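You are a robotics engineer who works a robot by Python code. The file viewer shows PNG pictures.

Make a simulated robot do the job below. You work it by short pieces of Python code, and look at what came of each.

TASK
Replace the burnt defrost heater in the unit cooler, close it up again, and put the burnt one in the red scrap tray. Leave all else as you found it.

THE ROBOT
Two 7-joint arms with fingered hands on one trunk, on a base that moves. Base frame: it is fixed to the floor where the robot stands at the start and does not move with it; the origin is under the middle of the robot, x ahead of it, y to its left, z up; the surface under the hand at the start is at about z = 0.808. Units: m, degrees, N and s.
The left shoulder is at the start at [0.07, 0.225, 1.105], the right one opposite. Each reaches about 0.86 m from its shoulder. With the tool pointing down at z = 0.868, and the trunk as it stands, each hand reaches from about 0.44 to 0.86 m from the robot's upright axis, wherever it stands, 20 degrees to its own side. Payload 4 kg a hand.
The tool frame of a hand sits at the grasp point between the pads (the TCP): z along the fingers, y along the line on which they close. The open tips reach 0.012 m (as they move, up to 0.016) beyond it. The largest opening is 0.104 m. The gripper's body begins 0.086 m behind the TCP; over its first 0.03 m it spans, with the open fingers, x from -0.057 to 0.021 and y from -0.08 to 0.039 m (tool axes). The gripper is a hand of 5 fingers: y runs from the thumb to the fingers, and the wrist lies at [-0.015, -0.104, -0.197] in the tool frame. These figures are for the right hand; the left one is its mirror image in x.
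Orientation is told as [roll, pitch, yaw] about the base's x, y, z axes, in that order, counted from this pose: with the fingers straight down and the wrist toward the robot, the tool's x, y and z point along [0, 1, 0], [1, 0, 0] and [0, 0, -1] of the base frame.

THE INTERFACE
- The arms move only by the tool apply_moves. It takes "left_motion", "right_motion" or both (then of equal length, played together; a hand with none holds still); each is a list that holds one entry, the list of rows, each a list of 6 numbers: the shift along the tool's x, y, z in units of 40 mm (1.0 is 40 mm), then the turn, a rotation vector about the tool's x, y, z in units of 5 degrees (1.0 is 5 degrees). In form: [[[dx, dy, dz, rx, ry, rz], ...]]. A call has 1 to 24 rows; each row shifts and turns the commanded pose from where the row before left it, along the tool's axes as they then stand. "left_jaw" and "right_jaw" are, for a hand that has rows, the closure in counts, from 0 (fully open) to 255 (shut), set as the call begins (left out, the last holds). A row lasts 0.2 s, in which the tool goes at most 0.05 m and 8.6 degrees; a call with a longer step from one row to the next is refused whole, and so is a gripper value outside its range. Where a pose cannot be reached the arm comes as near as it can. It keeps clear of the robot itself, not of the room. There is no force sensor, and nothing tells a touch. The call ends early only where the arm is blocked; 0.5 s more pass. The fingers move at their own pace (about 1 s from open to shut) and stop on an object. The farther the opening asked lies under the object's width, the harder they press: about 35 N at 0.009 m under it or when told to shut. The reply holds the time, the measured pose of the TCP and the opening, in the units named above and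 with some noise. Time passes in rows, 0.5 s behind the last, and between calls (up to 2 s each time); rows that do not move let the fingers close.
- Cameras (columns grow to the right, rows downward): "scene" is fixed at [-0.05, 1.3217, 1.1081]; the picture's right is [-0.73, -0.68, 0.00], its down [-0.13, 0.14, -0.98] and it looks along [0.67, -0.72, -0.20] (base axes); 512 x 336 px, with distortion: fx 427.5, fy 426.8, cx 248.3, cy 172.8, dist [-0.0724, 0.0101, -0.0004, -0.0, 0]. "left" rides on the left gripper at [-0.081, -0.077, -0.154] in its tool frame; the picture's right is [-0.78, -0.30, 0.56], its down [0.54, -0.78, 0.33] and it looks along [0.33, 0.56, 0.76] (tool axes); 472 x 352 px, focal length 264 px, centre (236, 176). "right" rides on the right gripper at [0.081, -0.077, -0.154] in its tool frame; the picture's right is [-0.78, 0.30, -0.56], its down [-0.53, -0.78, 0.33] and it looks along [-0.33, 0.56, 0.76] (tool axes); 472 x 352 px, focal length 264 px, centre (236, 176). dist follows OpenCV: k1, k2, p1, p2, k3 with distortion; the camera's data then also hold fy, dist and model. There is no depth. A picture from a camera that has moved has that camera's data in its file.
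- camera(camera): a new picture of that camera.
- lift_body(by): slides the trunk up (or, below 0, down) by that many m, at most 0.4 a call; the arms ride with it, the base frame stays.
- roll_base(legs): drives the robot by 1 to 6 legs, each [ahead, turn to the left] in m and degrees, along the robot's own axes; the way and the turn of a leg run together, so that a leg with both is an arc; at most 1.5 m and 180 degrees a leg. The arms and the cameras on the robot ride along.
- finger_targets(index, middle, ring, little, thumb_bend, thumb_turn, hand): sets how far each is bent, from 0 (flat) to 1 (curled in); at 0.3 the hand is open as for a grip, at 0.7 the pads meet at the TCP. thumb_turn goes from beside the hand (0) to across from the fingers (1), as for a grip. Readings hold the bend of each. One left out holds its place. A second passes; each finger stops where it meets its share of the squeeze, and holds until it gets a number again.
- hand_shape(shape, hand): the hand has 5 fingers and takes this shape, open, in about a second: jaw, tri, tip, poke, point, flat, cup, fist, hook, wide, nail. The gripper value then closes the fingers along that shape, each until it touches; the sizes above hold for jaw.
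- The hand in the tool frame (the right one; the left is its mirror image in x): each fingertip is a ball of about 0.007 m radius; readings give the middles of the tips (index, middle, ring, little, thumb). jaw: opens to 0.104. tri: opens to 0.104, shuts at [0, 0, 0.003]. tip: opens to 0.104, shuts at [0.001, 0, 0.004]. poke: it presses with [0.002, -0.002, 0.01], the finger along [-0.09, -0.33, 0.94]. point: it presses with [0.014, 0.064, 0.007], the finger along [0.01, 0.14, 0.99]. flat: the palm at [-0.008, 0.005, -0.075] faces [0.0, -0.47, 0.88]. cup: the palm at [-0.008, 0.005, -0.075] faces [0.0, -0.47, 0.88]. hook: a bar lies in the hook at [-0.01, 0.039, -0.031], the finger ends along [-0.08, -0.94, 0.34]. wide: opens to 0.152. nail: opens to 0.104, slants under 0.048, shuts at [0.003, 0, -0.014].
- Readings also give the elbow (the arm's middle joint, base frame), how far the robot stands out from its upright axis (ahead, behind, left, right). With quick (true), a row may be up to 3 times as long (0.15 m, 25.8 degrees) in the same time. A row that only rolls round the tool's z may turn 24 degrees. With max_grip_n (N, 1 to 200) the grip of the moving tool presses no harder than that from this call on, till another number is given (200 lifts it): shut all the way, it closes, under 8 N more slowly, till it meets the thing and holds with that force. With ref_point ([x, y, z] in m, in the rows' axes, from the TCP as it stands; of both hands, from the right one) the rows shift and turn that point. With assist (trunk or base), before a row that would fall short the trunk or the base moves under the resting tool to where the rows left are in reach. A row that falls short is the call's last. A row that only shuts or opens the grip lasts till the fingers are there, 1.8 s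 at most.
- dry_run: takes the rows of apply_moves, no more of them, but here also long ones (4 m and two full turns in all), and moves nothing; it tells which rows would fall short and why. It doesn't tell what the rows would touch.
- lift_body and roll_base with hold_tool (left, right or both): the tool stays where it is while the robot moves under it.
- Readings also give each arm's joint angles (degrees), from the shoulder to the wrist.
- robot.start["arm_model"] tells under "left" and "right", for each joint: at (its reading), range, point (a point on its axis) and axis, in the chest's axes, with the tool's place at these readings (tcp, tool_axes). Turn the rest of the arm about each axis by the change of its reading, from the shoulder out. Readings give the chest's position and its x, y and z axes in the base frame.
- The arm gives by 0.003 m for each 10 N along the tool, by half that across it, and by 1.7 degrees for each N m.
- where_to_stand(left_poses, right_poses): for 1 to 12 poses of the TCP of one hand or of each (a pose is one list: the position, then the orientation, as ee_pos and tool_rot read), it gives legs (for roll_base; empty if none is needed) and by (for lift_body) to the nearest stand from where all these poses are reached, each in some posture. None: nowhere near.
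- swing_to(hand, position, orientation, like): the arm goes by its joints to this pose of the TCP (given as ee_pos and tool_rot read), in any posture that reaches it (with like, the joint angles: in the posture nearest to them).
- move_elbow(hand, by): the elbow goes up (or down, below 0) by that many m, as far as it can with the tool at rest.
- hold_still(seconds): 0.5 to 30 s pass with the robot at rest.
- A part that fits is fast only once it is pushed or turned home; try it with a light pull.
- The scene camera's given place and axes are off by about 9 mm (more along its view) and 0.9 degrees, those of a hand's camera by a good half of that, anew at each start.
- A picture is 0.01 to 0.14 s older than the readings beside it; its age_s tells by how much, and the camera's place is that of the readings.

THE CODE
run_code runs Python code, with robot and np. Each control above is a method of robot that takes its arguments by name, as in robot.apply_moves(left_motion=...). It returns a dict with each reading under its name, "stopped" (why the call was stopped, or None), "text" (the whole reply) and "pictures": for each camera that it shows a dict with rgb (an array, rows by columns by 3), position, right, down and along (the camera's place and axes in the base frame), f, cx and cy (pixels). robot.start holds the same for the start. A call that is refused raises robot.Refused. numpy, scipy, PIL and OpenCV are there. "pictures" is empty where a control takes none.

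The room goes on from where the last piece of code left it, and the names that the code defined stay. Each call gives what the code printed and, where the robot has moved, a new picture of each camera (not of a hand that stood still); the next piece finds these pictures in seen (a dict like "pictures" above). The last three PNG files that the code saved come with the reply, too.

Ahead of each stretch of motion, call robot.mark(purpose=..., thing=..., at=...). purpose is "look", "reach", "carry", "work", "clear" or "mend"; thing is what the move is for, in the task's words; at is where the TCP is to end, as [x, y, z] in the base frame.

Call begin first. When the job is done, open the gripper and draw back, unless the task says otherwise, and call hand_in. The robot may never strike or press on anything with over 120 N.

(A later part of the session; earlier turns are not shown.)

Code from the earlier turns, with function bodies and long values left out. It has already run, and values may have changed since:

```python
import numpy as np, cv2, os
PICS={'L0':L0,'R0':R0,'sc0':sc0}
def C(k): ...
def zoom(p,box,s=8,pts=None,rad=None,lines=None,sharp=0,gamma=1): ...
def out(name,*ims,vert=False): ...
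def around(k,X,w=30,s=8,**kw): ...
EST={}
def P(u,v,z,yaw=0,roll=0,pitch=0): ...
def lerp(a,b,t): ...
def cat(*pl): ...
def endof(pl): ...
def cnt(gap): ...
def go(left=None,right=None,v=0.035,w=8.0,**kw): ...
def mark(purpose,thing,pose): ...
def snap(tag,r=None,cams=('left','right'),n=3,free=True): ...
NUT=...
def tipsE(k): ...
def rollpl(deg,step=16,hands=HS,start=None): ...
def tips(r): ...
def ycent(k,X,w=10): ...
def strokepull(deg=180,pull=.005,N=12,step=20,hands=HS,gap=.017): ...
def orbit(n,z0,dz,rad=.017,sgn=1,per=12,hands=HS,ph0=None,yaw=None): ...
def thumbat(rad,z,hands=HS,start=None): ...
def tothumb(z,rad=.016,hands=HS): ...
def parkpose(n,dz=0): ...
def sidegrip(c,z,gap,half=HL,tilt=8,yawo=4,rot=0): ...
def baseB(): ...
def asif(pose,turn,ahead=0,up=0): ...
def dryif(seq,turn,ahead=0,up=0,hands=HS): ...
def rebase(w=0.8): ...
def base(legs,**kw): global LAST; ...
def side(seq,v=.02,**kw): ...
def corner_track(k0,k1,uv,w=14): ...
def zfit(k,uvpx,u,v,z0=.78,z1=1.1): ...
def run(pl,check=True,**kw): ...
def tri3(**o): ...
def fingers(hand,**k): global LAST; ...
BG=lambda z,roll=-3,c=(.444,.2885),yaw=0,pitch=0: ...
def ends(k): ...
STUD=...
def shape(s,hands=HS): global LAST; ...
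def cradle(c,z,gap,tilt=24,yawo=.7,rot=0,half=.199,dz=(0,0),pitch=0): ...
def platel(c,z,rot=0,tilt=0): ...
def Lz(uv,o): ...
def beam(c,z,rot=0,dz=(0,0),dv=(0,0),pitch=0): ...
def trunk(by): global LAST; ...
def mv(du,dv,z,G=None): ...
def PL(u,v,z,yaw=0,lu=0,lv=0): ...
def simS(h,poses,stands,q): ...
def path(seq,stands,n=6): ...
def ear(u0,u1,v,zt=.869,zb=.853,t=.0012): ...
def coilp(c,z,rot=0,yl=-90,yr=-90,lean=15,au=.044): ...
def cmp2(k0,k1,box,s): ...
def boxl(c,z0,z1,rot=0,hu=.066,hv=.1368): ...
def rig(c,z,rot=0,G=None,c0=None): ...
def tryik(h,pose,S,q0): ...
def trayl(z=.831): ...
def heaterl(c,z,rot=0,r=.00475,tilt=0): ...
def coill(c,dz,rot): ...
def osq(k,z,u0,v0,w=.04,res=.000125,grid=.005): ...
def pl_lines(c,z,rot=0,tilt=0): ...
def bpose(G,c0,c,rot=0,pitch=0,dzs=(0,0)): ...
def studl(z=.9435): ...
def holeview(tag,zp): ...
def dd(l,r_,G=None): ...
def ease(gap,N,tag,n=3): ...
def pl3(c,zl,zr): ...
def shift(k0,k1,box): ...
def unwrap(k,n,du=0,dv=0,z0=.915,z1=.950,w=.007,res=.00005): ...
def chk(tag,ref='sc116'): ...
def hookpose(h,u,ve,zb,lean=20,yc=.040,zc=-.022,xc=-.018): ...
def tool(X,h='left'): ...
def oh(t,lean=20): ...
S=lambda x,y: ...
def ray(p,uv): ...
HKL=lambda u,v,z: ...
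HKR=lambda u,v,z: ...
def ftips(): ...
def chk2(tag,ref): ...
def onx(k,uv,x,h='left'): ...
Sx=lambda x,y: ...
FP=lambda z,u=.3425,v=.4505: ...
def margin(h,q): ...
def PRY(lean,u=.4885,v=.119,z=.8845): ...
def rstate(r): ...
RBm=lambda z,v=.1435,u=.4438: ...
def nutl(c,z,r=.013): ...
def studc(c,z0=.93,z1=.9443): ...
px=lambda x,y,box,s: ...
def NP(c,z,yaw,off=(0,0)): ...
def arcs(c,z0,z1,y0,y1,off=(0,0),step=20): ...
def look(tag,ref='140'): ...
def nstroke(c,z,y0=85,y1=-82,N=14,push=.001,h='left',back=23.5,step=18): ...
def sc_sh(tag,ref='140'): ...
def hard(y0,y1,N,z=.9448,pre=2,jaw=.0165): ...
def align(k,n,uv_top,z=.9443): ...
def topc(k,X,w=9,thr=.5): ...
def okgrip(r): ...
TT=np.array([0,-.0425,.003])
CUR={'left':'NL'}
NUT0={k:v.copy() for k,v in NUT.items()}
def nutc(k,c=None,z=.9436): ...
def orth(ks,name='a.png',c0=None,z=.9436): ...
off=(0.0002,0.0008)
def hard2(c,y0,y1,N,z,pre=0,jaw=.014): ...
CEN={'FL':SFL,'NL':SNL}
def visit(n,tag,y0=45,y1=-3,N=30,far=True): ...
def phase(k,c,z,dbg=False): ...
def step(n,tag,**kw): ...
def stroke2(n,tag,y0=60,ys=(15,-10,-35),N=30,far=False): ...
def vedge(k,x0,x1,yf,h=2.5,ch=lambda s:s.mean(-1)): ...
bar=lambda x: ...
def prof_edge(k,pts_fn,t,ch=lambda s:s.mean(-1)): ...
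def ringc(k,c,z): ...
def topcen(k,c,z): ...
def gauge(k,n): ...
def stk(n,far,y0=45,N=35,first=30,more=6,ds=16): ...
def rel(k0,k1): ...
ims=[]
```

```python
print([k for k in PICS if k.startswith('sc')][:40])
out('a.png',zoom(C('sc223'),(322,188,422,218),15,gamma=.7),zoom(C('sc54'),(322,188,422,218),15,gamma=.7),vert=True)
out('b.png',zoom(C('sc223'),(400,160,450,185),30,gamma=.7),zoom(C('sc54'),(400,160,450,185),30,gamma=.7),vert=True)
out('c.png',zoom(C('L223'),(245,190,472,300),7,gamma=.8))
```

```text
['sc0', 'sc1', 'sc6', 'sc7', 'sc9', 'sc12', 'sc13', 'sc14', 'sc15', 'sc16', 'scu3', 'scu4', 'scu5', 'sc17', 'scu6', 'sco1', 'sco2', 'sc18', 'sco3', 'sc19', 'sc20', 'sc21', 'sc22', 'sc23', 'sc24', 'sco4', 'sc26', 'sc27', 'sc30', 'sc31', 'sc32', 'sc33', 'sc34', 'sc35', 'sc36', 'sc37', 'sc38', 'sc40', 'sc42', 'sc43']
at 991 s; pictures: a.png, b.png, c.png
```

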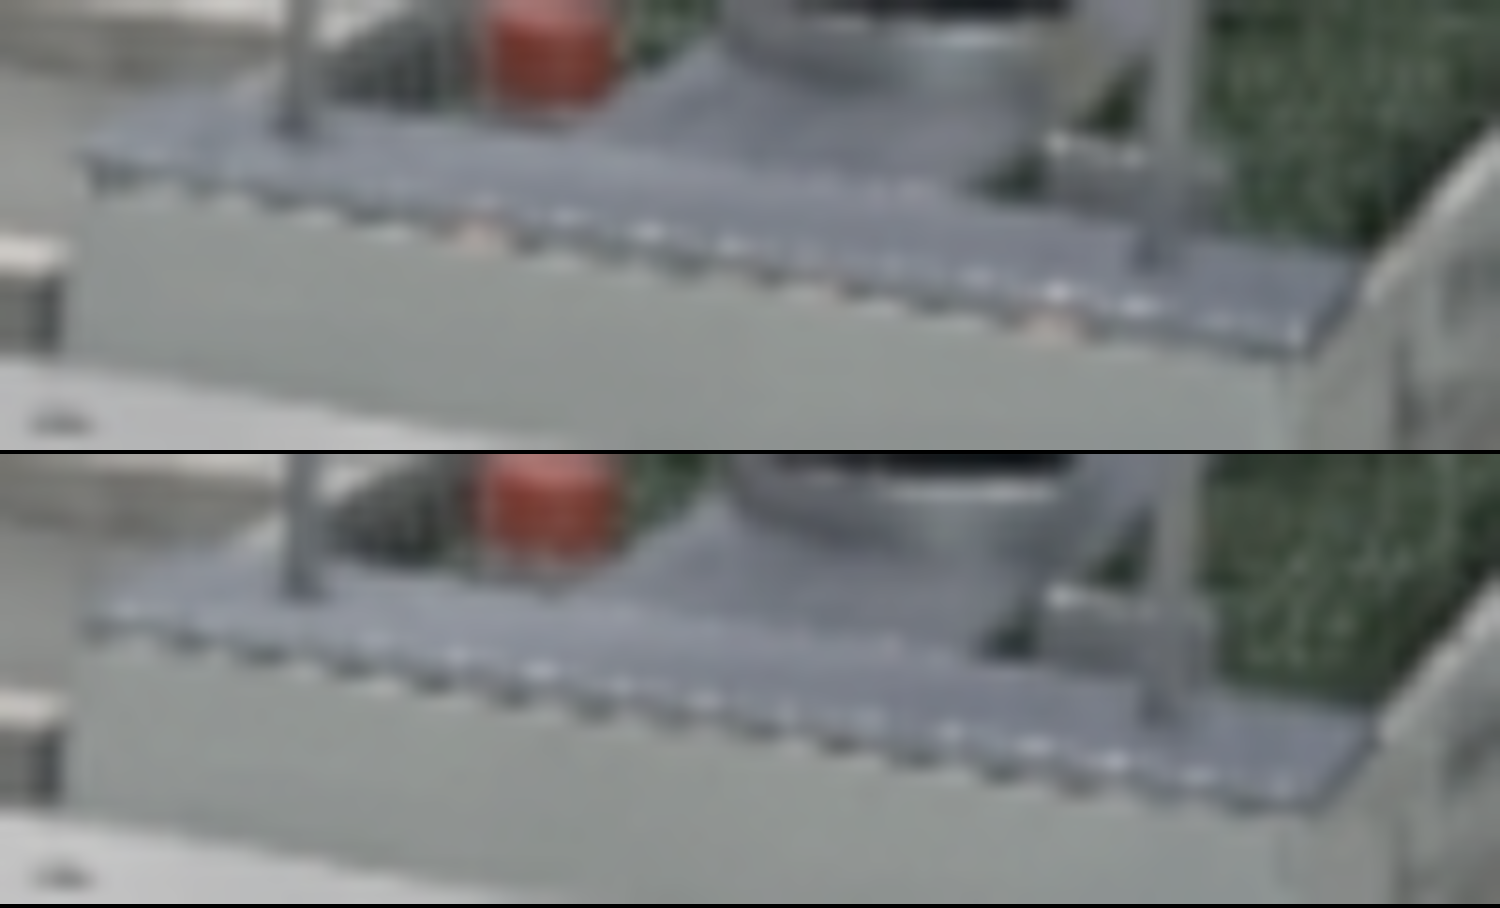

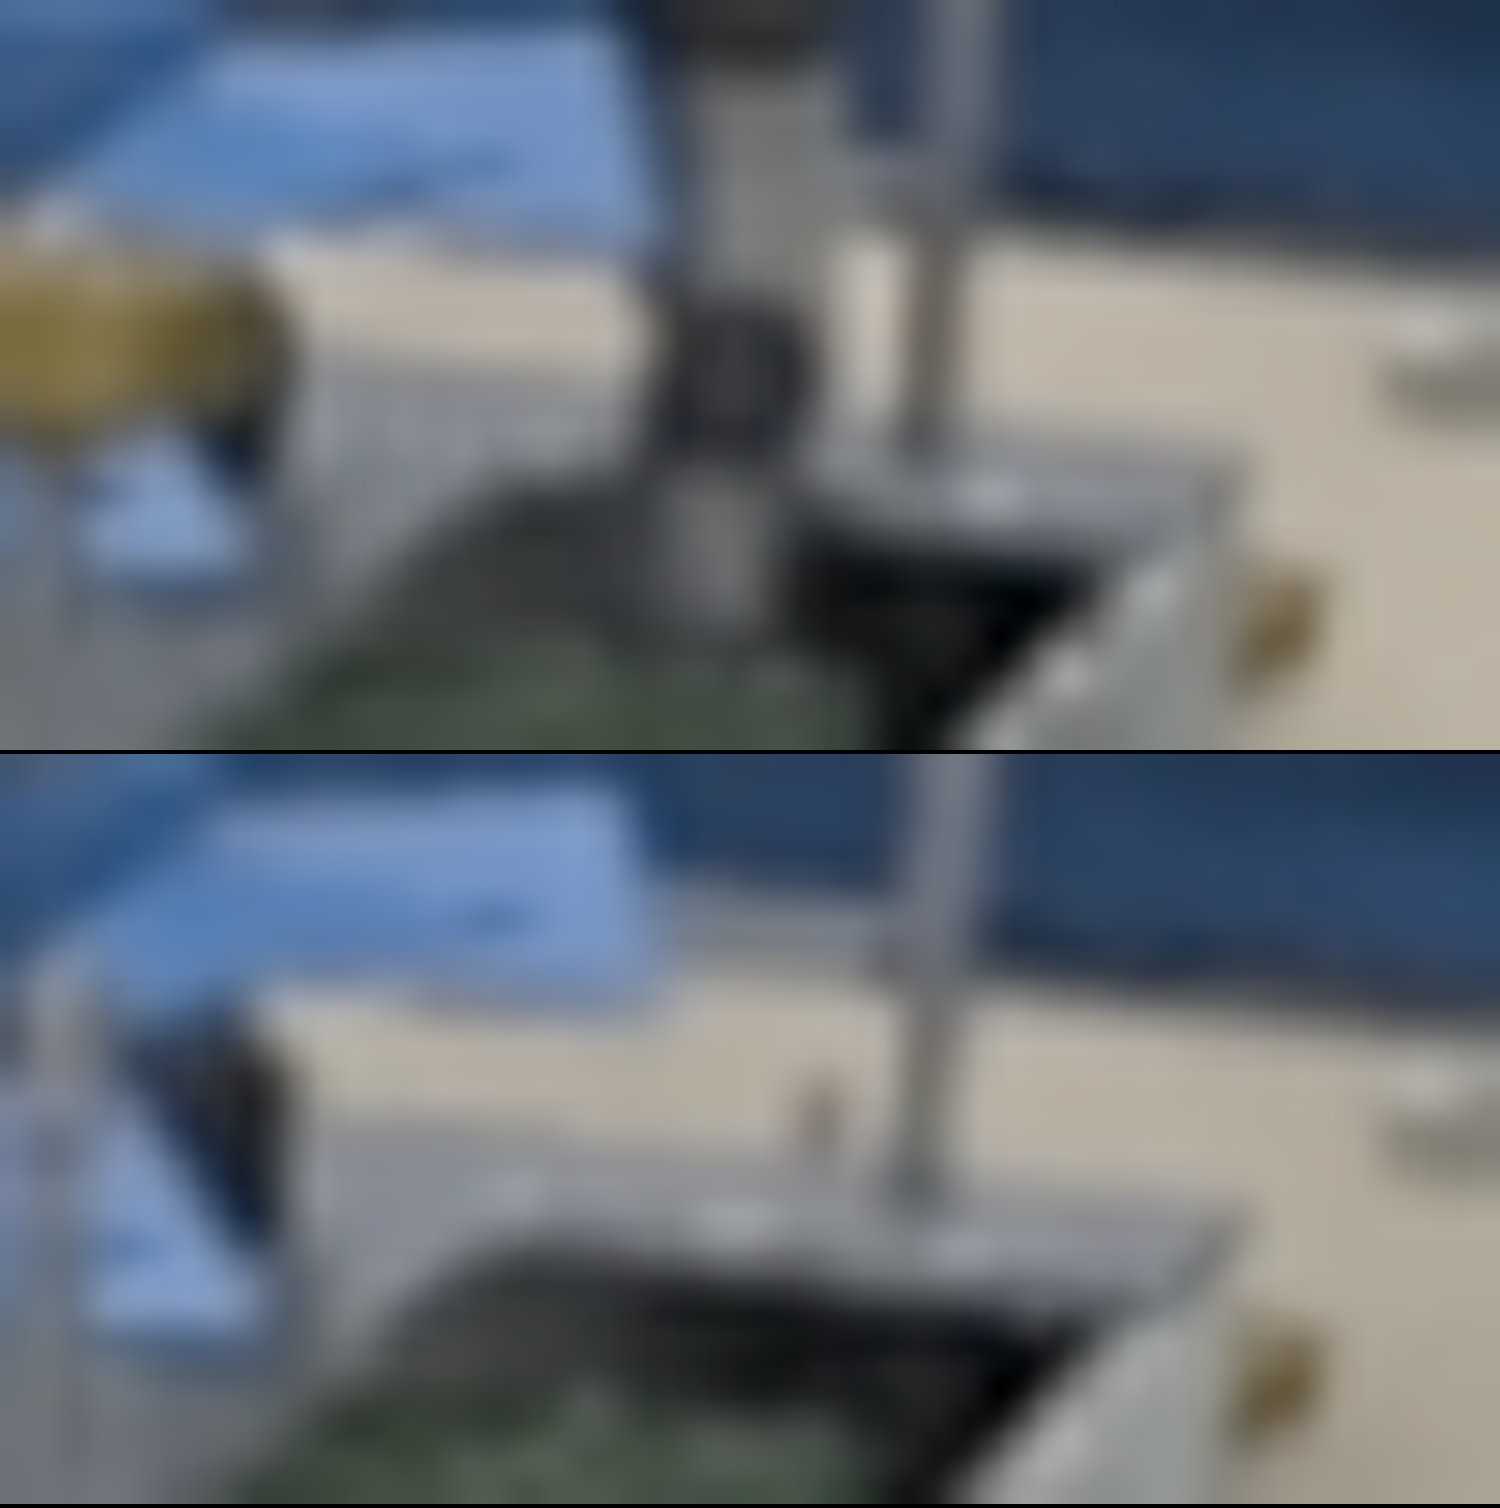

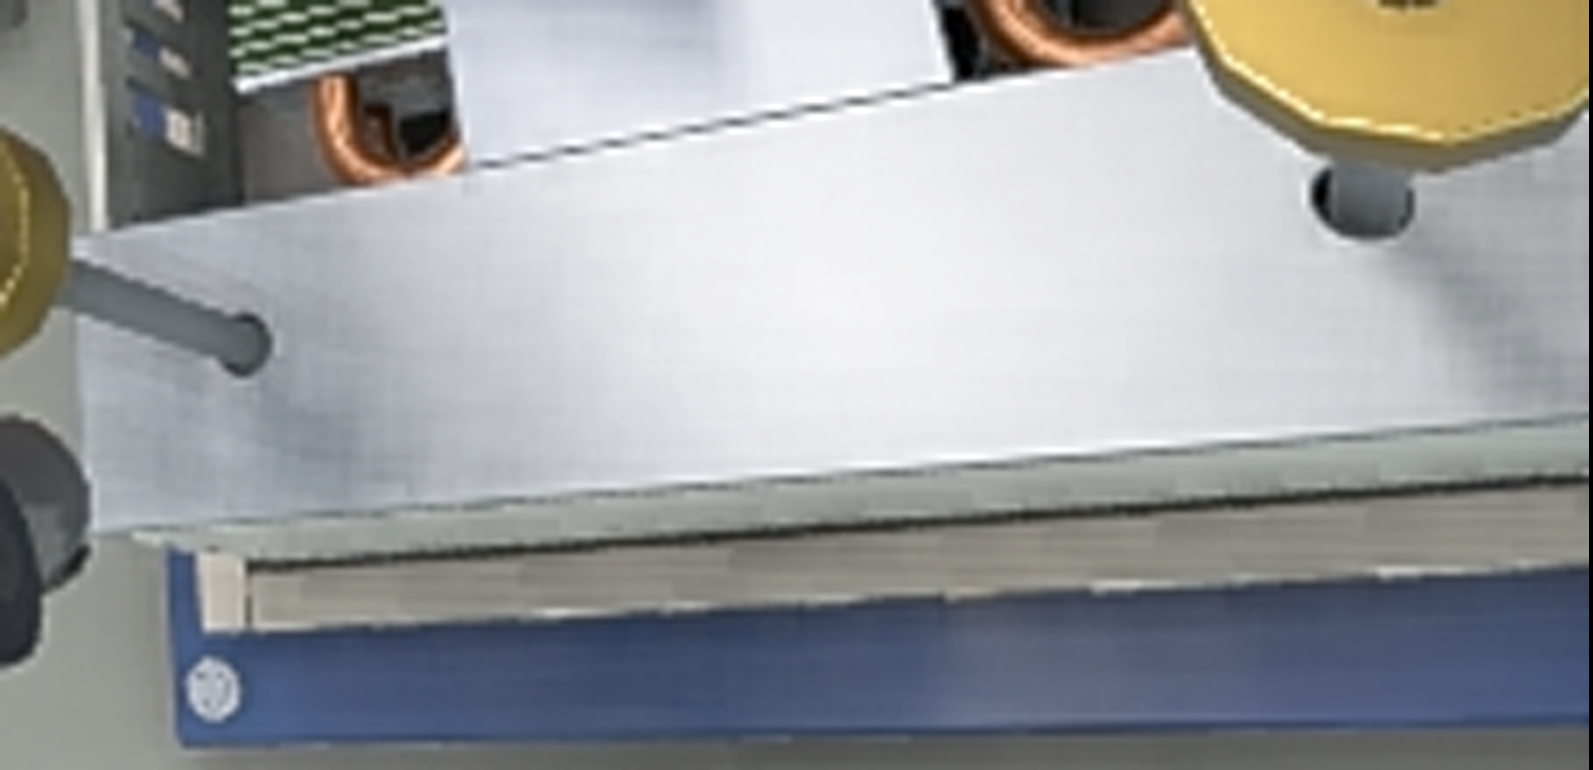

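```python
import linecache
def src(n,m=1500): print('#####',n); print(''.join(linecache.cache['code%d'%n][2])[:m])
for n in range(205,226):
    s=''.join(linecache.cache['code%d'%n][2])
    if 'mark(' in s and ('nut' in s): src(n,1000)
```

```text
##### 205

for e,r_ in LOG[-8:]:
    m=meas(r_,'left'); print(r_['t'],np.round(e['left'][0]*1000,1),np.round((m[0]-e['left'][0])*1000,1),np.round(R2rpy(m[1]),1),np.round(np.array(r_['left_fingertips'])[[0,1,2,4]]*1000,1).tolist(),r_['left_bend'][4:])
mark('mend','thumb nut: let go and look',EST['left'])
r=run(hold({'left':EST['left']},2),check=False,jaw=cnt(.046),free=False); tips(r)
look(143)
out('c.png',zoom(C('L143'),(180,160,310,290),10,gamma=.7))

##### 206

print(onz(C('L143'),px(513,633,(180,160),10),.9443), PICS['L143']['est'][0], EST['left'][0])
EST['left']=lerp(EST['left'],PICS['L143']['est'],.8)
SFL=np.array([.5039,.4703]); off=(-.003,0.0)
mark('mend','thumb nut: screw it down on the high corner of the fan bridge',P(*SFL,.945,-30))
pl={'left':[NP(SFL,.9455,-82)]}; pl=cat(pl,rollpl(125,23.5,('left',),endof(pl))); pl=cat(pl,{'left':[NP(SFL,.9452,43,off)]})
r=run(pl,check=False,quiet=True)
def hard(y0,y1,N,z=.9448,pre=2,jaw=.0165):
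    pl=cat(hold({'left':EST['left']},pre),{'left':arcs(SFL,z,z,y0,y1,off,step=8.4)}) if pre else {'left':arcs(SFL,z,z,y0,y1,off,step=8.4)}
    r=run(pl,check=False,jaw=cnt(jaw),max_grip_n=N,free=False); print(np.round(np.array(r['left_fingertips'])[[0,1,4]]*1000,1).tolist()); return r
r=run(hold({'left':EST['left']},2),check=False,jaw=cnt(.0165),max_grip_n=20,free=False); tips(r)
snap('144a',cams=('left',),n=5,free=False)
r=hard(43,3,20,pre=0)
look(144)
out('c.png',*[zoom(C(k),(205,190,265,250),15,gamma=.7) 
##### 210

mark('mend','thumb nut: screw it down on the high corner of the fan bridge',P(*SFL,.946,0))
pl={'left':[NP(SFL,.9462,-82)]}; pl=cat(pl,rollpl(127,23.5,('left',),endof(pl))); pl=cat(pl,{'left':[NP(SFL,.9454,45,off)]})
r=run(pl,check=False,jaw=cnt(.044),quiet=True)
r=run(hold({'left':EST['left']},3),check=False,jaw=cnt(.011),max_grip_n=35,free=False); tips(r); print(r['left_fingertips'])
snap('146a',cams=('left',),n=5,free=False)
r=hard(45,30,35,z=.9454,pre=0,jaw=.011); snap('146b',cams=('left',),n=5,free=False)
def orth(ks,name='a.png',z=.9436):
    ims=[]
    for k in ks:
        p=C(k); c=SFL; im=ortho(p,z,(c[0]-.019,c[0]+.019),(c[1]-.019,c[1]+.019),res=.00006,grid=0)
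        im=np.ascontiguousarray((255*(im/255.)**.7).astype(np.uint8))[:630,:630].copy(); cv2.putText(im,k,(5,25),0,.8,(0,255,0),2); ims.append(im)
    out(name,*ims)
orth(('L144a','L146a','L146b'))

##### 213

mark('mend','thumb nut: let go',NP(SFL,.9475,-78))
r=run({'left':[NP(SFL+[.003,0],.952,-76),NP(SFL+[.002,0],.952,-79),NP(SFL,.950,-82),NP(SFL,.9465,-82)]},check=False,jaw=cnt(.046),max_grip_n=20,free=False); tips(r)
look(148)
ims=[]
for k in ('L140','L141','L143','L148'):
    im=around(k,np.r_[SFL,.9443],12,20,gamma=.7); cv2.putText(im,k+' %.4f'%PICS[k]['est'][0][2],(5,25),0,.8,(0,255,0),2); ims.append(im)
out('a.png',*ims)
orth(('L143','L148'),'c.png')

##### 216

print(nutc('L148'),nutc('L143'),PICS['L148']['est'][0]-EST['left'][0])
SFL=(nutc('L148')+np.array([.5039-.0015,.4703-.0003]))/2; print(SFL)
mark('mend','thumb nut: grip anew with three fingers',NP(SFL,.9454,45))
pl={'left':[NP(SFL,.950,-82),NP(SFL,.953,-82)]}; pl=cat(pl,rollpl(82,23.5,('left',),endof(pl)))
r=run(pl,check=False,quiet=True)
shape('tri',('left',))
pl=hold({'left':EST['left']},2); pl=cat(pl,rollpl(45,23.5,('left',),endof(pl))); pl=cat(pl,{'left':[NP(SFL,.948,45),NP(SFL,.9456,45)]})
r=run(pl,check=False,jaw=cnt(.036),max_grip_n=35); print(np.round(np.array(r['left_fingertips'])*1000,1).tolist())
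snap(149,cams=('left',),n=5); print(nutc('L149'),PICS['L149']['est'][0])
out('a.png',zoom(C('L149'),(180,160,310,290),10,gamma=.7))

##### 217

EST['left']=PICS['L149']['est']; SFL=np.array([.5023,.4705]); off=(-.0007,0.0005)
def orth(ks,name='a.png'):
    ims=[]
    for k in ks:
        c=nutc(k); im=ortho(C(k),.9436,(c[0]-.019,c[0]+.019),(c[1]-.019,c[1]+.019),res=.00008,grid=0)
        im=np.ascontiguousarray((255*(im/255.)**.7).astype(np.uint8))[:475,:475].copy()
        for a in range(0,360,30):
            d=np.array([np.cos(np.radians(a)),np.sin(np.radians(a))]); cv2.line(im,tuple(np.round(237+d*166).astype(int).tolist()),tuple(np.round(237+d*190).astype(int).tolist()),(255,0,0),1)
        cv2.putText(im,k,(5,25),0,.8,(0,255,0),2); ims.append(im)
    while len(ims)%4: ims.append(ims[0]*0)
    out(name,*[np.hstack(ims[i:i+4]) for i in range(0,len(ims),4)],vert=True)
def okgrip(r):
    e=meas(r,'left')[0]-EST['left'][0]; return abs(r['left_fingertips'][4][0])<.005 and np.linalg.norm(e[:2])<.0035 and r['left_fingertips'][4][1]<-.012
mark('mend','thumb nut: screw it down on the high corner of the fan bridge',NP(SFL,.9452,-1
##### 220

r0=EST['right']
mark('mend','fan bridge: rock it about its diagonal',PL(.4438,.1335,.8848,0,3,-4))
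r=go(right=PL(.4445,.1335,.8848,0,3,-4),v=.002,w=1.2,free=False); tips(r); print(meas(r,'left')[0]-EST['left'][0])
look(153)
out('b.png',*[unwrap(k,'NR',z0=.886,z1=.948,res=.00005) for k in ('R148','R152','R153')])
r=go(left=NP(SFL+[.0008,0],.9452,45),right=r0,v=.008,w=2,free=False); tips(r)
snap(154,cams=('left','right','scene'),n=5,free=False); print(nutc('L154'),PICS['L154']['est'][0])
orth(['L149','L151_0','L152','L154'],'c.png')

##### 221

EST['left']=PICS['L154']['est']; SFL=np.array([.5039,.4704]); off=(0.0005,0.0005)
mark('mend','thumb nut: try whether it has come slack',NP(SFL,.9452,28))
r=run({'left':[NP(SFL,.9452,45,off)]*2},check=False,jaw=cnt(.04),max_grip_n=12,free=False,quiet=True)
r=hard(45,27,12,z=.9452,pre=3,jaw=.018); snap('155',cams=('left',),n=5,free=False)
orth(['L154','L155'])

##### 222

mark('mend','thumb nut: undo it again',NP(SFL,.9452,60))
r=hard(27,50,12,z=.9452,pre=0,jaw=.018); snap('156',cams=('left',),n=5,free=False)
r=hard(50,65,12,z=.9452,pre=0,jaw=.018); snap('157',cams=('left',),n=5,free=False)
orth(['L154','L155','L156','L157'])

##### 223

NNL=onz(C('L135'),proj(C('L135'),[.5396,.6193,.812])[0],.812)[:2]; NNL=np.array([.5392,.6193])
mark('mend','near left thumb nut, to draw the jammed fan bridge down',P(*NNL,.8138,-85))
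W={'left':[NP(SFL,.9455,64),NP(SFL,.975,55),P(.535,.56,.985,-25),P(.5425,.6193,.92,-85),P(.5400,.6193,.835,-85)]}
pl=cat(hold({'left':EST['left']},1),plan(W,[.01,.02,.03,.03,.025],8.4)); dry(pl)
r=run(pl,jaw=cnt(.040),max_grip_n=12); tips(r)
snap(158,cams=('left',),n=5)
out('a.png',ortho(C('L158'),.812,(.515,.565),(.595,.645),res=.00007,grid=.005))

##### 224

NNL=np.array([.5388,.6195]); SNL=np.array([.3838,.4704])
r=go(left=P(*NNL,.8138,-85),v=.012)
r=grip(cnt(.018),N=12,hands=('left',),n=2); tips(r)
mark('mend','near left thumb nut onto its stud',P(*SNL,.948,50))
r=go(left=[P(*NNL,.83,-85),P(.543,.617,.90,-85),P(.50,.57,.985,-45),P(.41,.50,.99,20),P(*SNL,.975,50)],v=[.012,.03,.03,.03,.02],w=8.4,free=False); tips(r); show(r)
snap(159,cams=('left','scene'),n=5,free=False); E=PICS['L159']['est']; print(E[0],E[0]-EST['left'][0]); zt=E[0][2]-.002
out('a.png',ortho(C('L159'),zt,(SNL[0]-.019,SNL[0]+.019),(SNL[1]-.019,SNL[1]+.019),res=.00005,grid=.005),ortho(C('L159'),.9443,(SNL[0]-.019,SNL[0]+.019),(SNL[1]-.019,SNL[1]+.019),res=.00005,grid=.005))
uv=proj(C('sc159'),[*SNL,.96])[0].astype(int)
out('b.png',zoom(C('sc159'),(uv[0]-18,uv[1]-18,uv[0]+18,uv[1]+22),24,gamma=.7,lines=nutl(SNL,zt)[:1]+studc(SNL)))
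at 991 s; pictures: none, as the robot has not moved
```

```python
EST['left']=lerp(EST['left'],PICS['L223']['est'],.7); EST['right']=lerp(EST['right'],PICS['R223']['est'],.7)
cFL=nutc('L223',CEN['FL'],.9416); print(cFL, nutc('L223',CEN['NL'],.9416))
NUT['FL']=cFL.copy(); CUR={'left':'FL'}
mark('clear','fan bridge',RBm(.99,.135,.4445))
r=go(right=[RBm(.89,.1400,.4445),RBm(.99,.135,.4445)],v=[.015,.03]); 
mark('work','far left thumb nut: spin off with the thumb',P(*cFL,.945,-70))
tothumb(.9378,hands=('left',))
r=run(orbit(3,.9378,.0022,rad=.0122,hands=('left',)),free=False); tips(r)
snap(224,cams=('left','right','scene'),n=4,free=False)
fl=np.r_[cFL,.9425]
print([ (k,ycent(k,fl,8)) for k in ('sc24','sco4','sc26','sc224')])
out('a.png',around('L223',fl,28,11,gamma=.7),around('L224',fl,28,11,gamma=.7))
```

```text
[0.5043 0.4696] [0.3837 0.4694]
r [0.4434 0.1355 0.9902] [4. 0. 0.] err mm [-1.1  0.5  0.2] [ 0. -0. -0.] gap 0.0727 bend [0.42, 0.93, 0.95, 0.96, 0.42]
l [0.5169 0.4432 0.9444] [  0.1   0.2 -70.1] err mm [2.3 2.2 1.4] [ 0.2 -0.  -0.1] gap 0.0732 bend [0.43, 0.43, 0.95, 0.96, 0.41]
   l tips mm [[-9.4, 42.4, 4.4], [9.3, 41.5, 3.6], [2.6, -46.6, 2.3]]
   r tips mm [[0.1, 42.5, 4.0], [-9.0, -3.9, -46.8], [0.5, -44.6, 3.3]]
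[('sc24', array([ 341.74,  159.22, 4395.5 ])), ('sco4', array([ 341.82,  158.88, 4327.5 ])), ('sc26', array([ 341.67,  158.66, 4119.  ])), ('sc224', array([343.97, 162.7 , 817.5 ]))]
at 1003 s; pictures: scene, right, left, a.png
```

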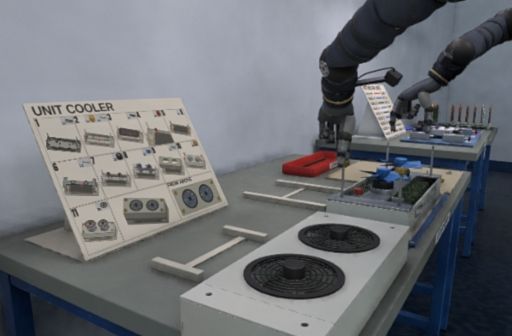

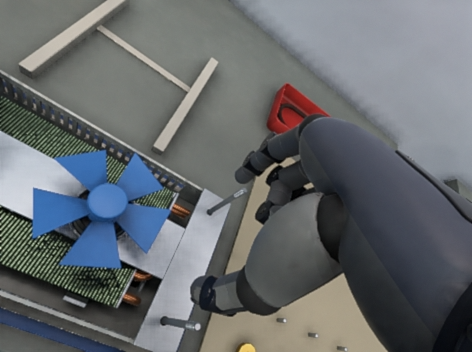

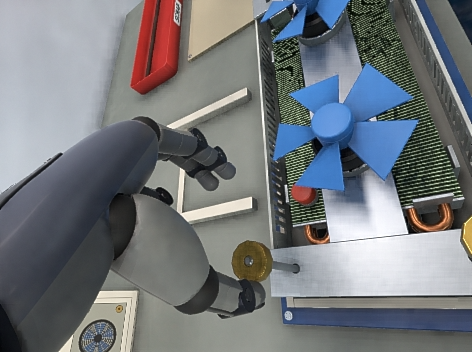

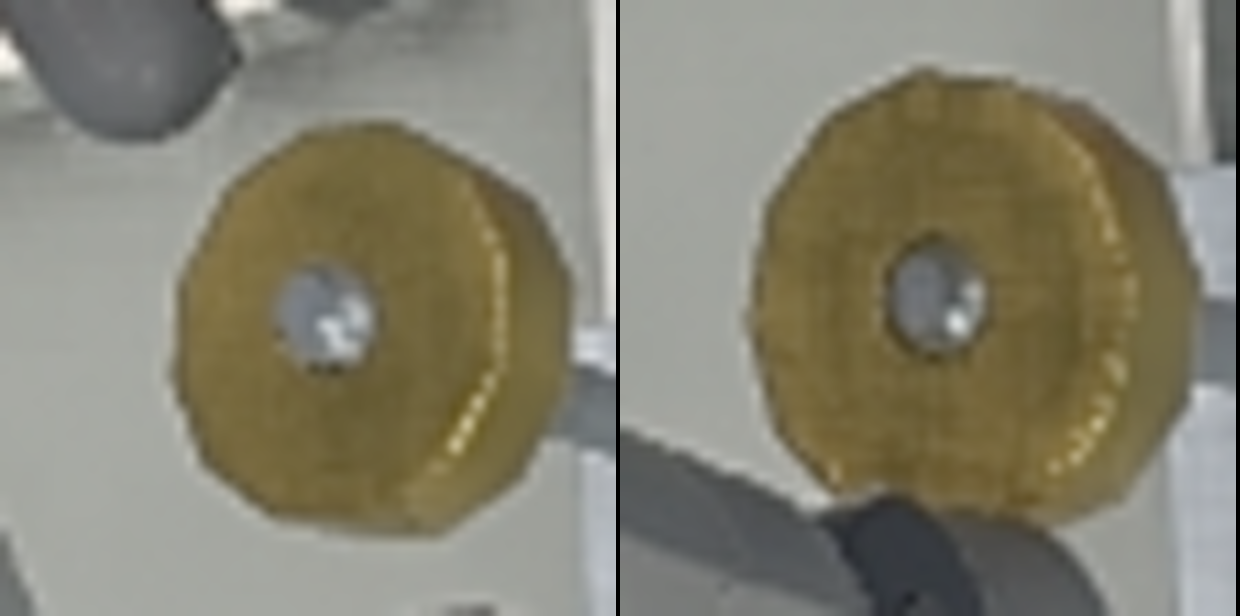

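```python
r=run(orbit(1.75,.9400,.0008,rad=.0122,hands=('left',)),free=False,quiet=True)
mark('reach','far left thumb nut',NP(cFL,.9455,-70,off))
t=EST['left'][0]+EST['left'][1]@TT; d=t[:2]-cFL; d/=np.linalg.norm(d); print(d)
w1=(np.r_[cFL+.026*d,.946]-EST['left'][1]@TT,EST['left'][1])
r=go(left=[w1,(np.r_[w1[0][:2],.9575],w1[1]),NP(cFL,.9575,-75,off),NP(cFL,.9458,-75,off)],v=[.012,.012,.02,.012],jaw=cnt(.056))
snap(225,cams=('left','scene'),n=4)
print(nutc('L225',cFL,.9446),PICS['L225']['est'][0]-EST['left'][0])
out('a.png',around('L224',fl,28,11,gamma=.7),around('L225',fl,28,11,gamma=.7))
```

```text
[0.9366 0.3505]
l [0.5045 0.47   0.9467] [  0.1   0.2 -74.9] err mm [ 0.5 -0.3  0.9] [ 0.2 -0.   0.1] gap 0.0553 bend [0.48, 0.49, 0.95, 0.96, 0.48]
[0.5036 0.47  ] [0.0004 0.0003 0.0001]
at 1009 s; pictures: scene, left, a.png
```

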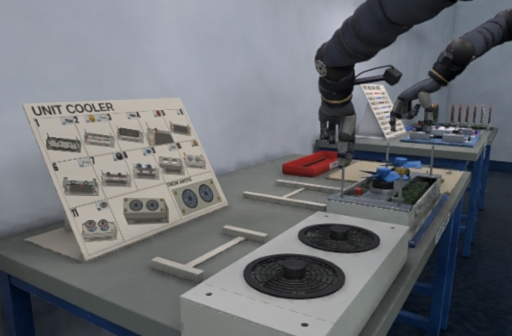

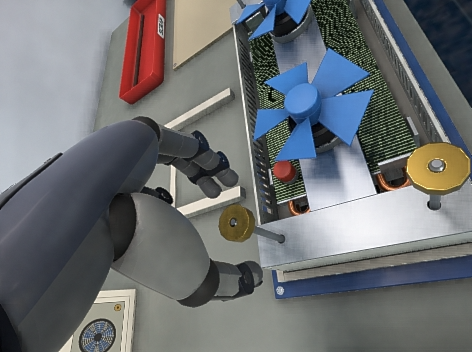

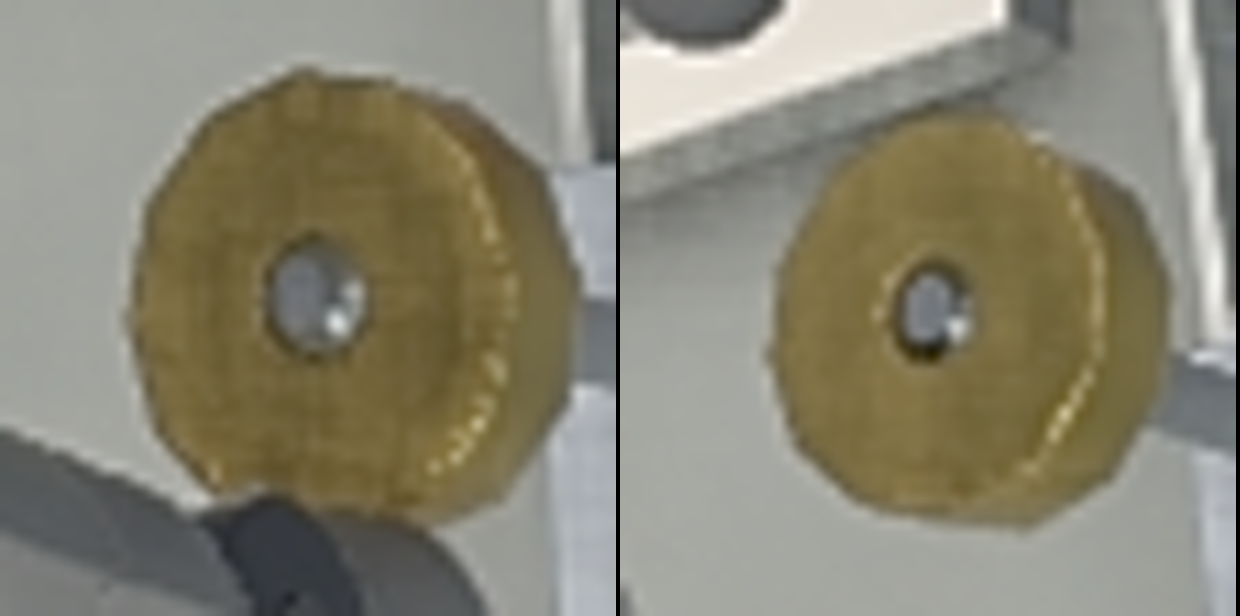

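```python
cFL=np.array([.5038,.4699])
mark('carry','far left thumb nut',NP(cFL,.951,-75,off))
pl={'left':[NP(cFL,.9452,-75,off)]*3+[NP(cFL,z,-75,off) for z in (.947,.949,.951)]}
r=run(pl,jaw=cnt(.018),max_grip_n=12,free=False); tips(r)
snap(226,cams=('left','scene'),n=4,free=False)
out('a.png',around('L225',fl,28,11,gamma=.7),around('L226',fl,28,11,gamma=.7))
```

```text
l [0.5036 0.4701 0.9506] [  0.1   0.3 -74.9] err mm [ 0.2 -0.6 -0.4] [ 0.3 -0.   0.1] gap 0.0194 bend [0.63, 0.64, 0.99, 1.0, 0.62]
   l tips mm [[-8.4, 16.0, 4.1], [9.1, 14.5, 3.3], [0.9, -17.2, 1.1]]
   r tips mm [[0.1, 42.5, 4.0], [-9.0, -3.9, -46.8], [0.5, -44.6, 3.3]]
at 1011 s; pictures: scene, left, a.png
```

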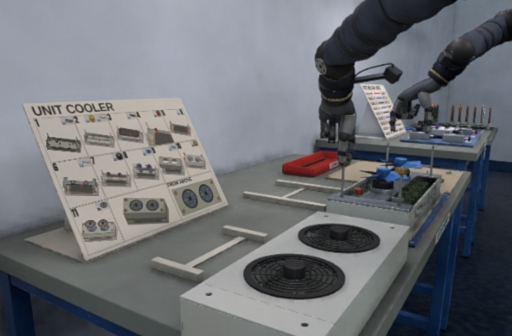

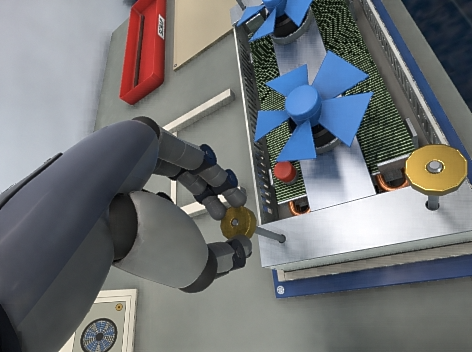

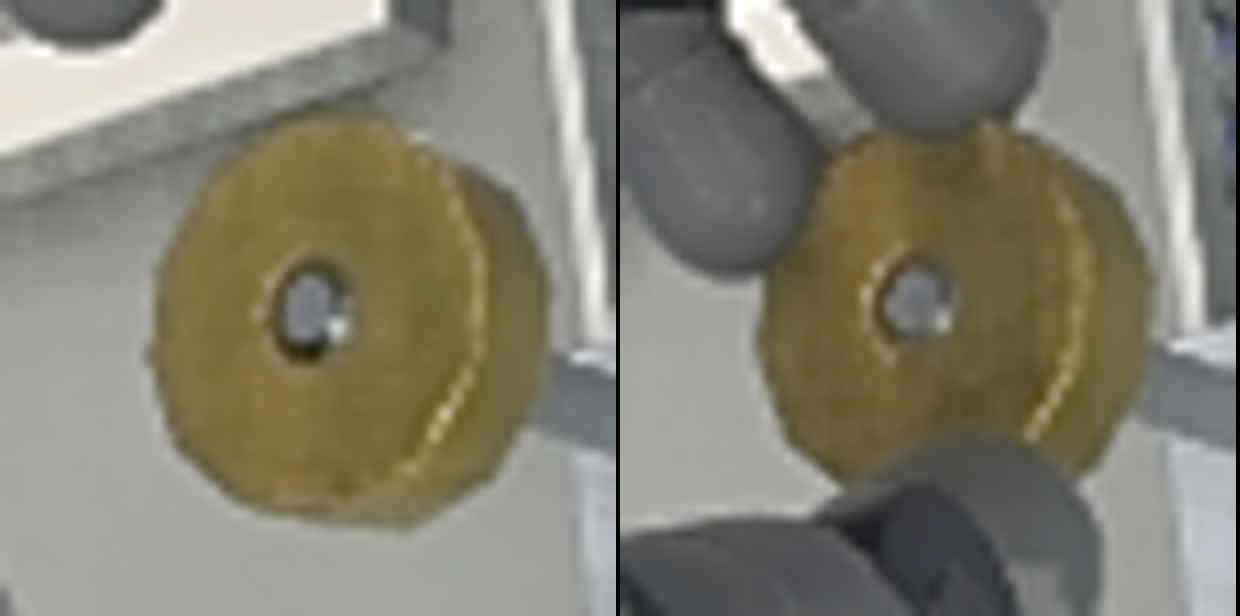

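```python
ims=[]
for k in ('L26','L27','L161','L225','L226'):
    c=np.r_[(CEN['NL'] if k=='L161' else cFL),.9446]
    im=around(k,c,18,10,gamma=.7); cv2.putText(im,k,(5,25),0,.8,(0,255,0),2); ims.append(im)
out('a.png',*ims)
out('b.png',*[zoom(C(k),(330,148,356,172),14,gamma=.7) for k in ('sc26','sc27','sc225','sc226')])
```

```text
at 1011 s; pictures: a.png, b.png
```

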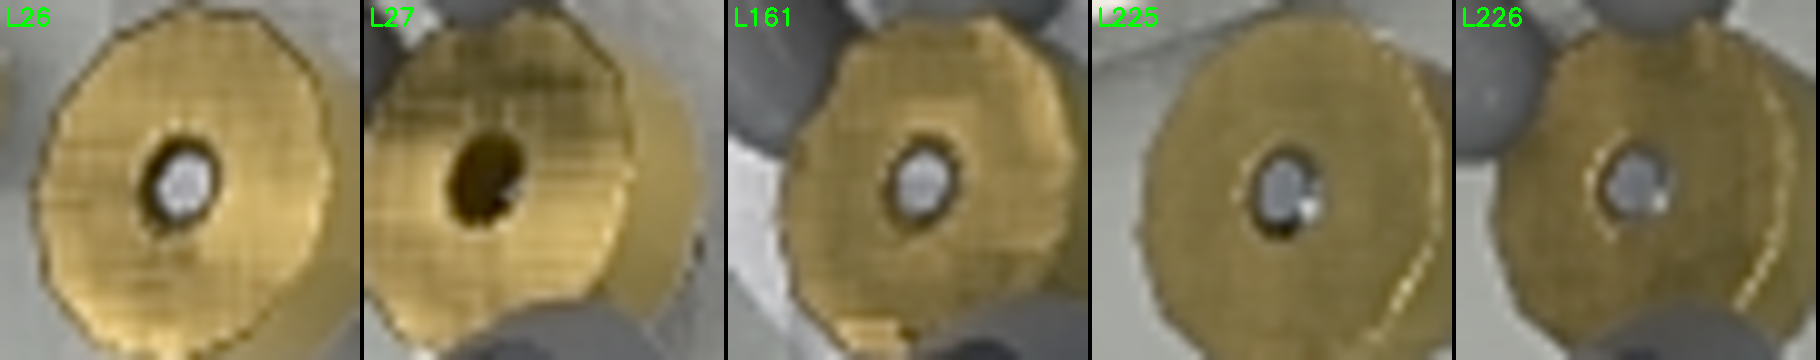

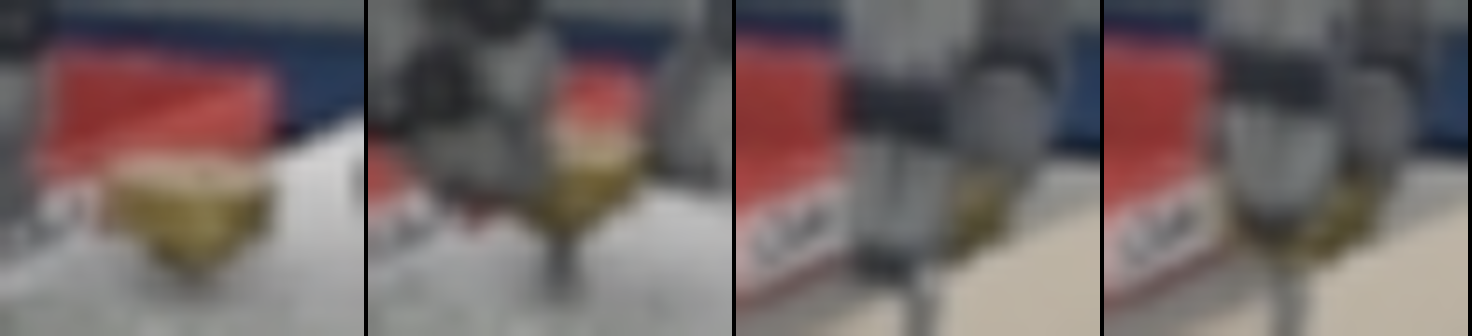

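```python
mark('mend','far left thumb nut: undo the last of the thread',NP(cFL,.949,45,off))
r=run({'left':[NP(cFL,.9485,-80,off),NP(cFL,.9442,-85,off)]},jaw=cnt(.036),free=False,quiet=True)
pl={'left':[NP(cFL,.9442,-85,off)]*2+[NP(cFL,.9452,-85,off)]}; pl=cat(pl,rollpl(130,19,('left',),endof(pl)))
pl=cat(pl,{'left':[NP(cFL,.947,45,off),NP(cFL,.9485,45,off)]})
r=run(pl,jaw=cnt(.018),max_grip_n=12,free=False); tips(r)
snap(227,cams=('left','scene'),n=4,free=False)
out('a.png',around('L226',fl,28,11,gamma=.7),around('L227',fl,28,11,gamma=.7))
```

```text
l [0.5047 0.4685 0.9519] [ 0.  -0.4 45. ] err mm [ 1.3 -0.7  3.4] [ 0.3 -0.3 -0. ] gap 0.0198 bend [0.66, 0.65, 1.0, 1.0, 0.62]
   l tips mm [[-8.7, 13.0, 3.3], [8.0, 14.5, 3.9], [-0.9, -16.8, 1.8]]
   r tips mm [[0.1, 42.5, 4.0], [-9.0, -3.9, -46.8], [0.5, -44.6, 3.3]]
at 1016 s; pictures: scene, left, a.png
```

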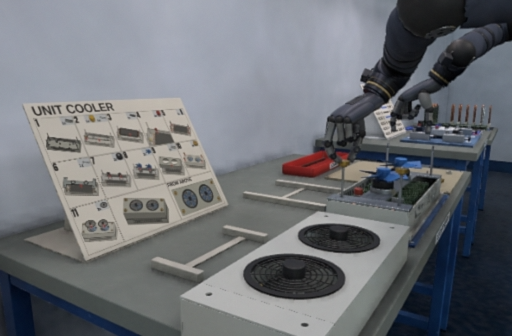

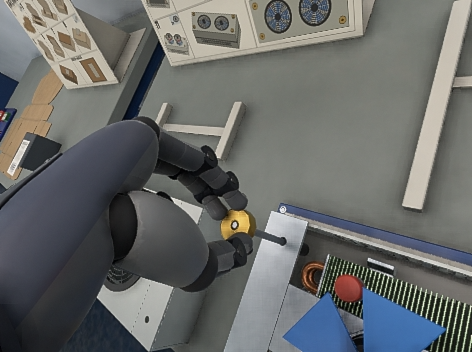

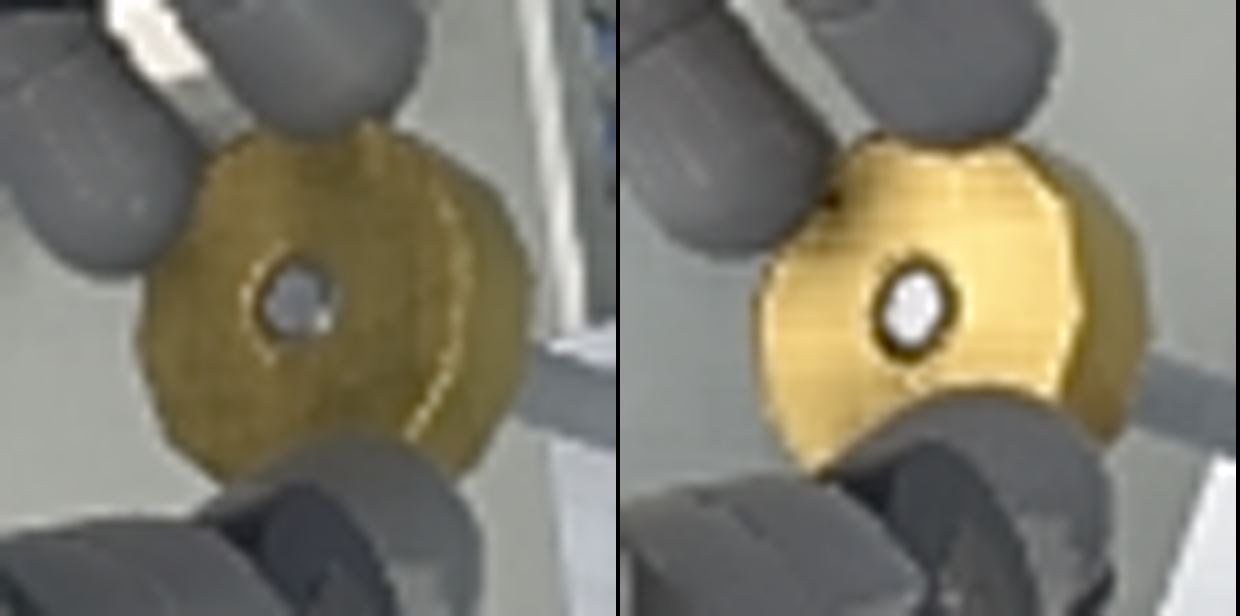

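```python
EST['left']=NP(cFL,.9485,45,off); NUT['FL']=cFL.copy()
mark('mend','far left thumb nut: undo the last of the thread',NP(cFL,.943,45,off))
r=run({'left':[EST['left']]},jaw=cnt(.07),free=False,quiet=True,check=False)
tothumb(.9402,hands=('left',))
r=run(orbit(2,.9402,.0006,rad=.0118,hands=('left',)),free=False); tips(r)
r=go(left=[NP(cFL,.9435,45,off)],v=.012,jaw=cnt(.05))
snap(228,cams=('left','scene'),n=4)
print(nutc('L228',cFL,.945),PICS['L228']['est'][0]-EST['left'][0])
out('a.png',around('L26',fl,24,11,gamma=.7),around('L227',fl,24,11,gamma=.7),around('L228',fl,24,11,gamma=.7))
out('b.png',*[zoom(C(k),(330,148,356,172),14,gamma=.7) for k in ('sc26','sc228')])
```

```text
l [0.5252 0.4898 0.9438] [ 0.   0.  44.9] err mm [-0.3 -1.7 -0. ] [ 0.   0.  -0.1] gap 0.071 bend [0.43, 0.43, 0.95, 0.96, 0.43]
   l tips mm [[-8.1, 42.4, 4.4], [8.8, 42.1, 3.7], [-4.3, -46.1, 3.6]]
   r tips mm [[0.1, 42.5, 4.0], [-9.0, -3.9, -46.8], [0.5, -44.6, 3.3]]
l [0.505  0.4704 0.9434] [ 0.1  0.  45. ] err mm [ 1.6  1.2 -0.1] [ 0.1  0.1 -0. ] gap 0.0504 bend [0.51, 0.51, 0.95, 0.96, 0.5]
[0.5037 0.4705] [ 0.001   0.0004 -0.0005]
at 1026 s; pictures: scene, left, a.png, b.png
```

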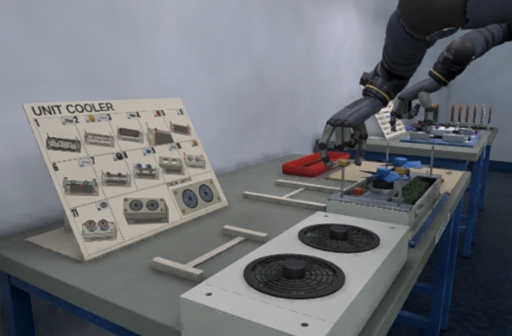

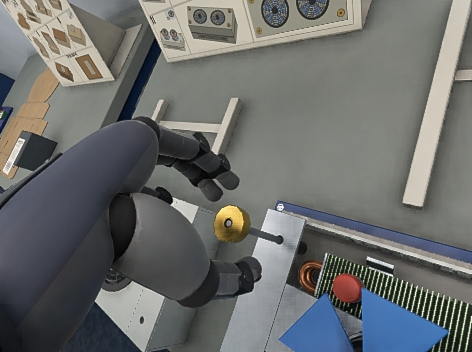

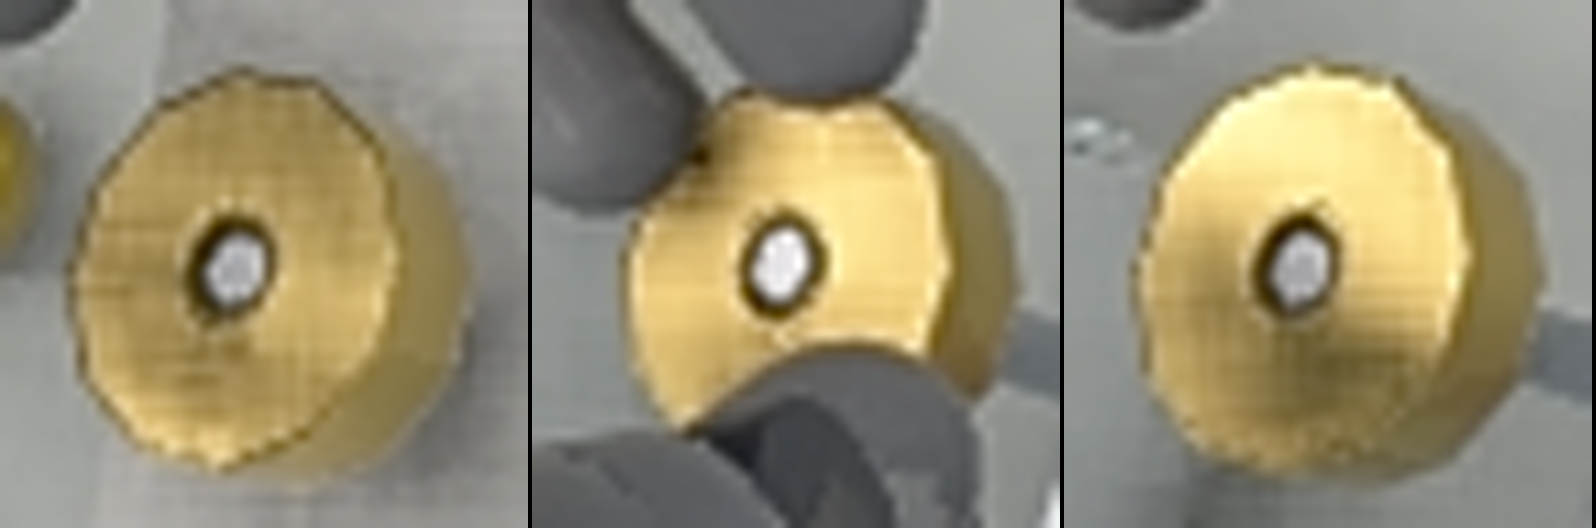

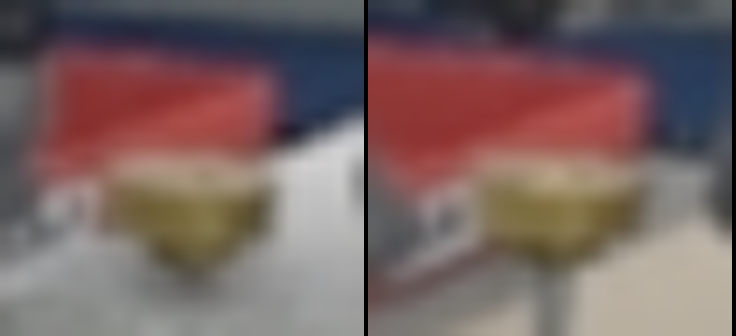

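```python
EST['left']=lerp(EST['left'],PICS['L228']['est'],.8); cFL=np.array([.5037,.4703])
mark('carry','far left thumb nut',NP(cFL,.949,45,off))
pl={'left':[NP(cFL,.9440,45,off)]*3+[NP(cFL,z,45,off) for z in (.9455,.947,.949)]}
r=run(pl,jaw=cnt(.018),max_grip_n=12,free=False); tips(r)
snap(229,cams=('left','scene'),n=4,free=False)
out('a.png',around('L228',fl,28,11,gamma=.7),around('L229',fl,28,11,gamma=.7))
```

```text
l [0.5035 0.4693 0.9486] [ 0.  0. 45.] err mm [ 0.2 -0.3 -0.4] [ 0.  0. -0.] gap 0.0213 bend [0.63, 0.64, 1.0, 1.0, 0.62]
   l tips mm [[-8.7, 16.0, 3.4], [9.1, 15.2, 2.9], [0.1, -17.0, 1.7]]
   r tips mm [[0.1, 42.5, 4.0], [-9.0, -3.9, -46.8], [0.5, -44.6, 3.3]]
at 1028 s; pictures: scene, left, a.png
```

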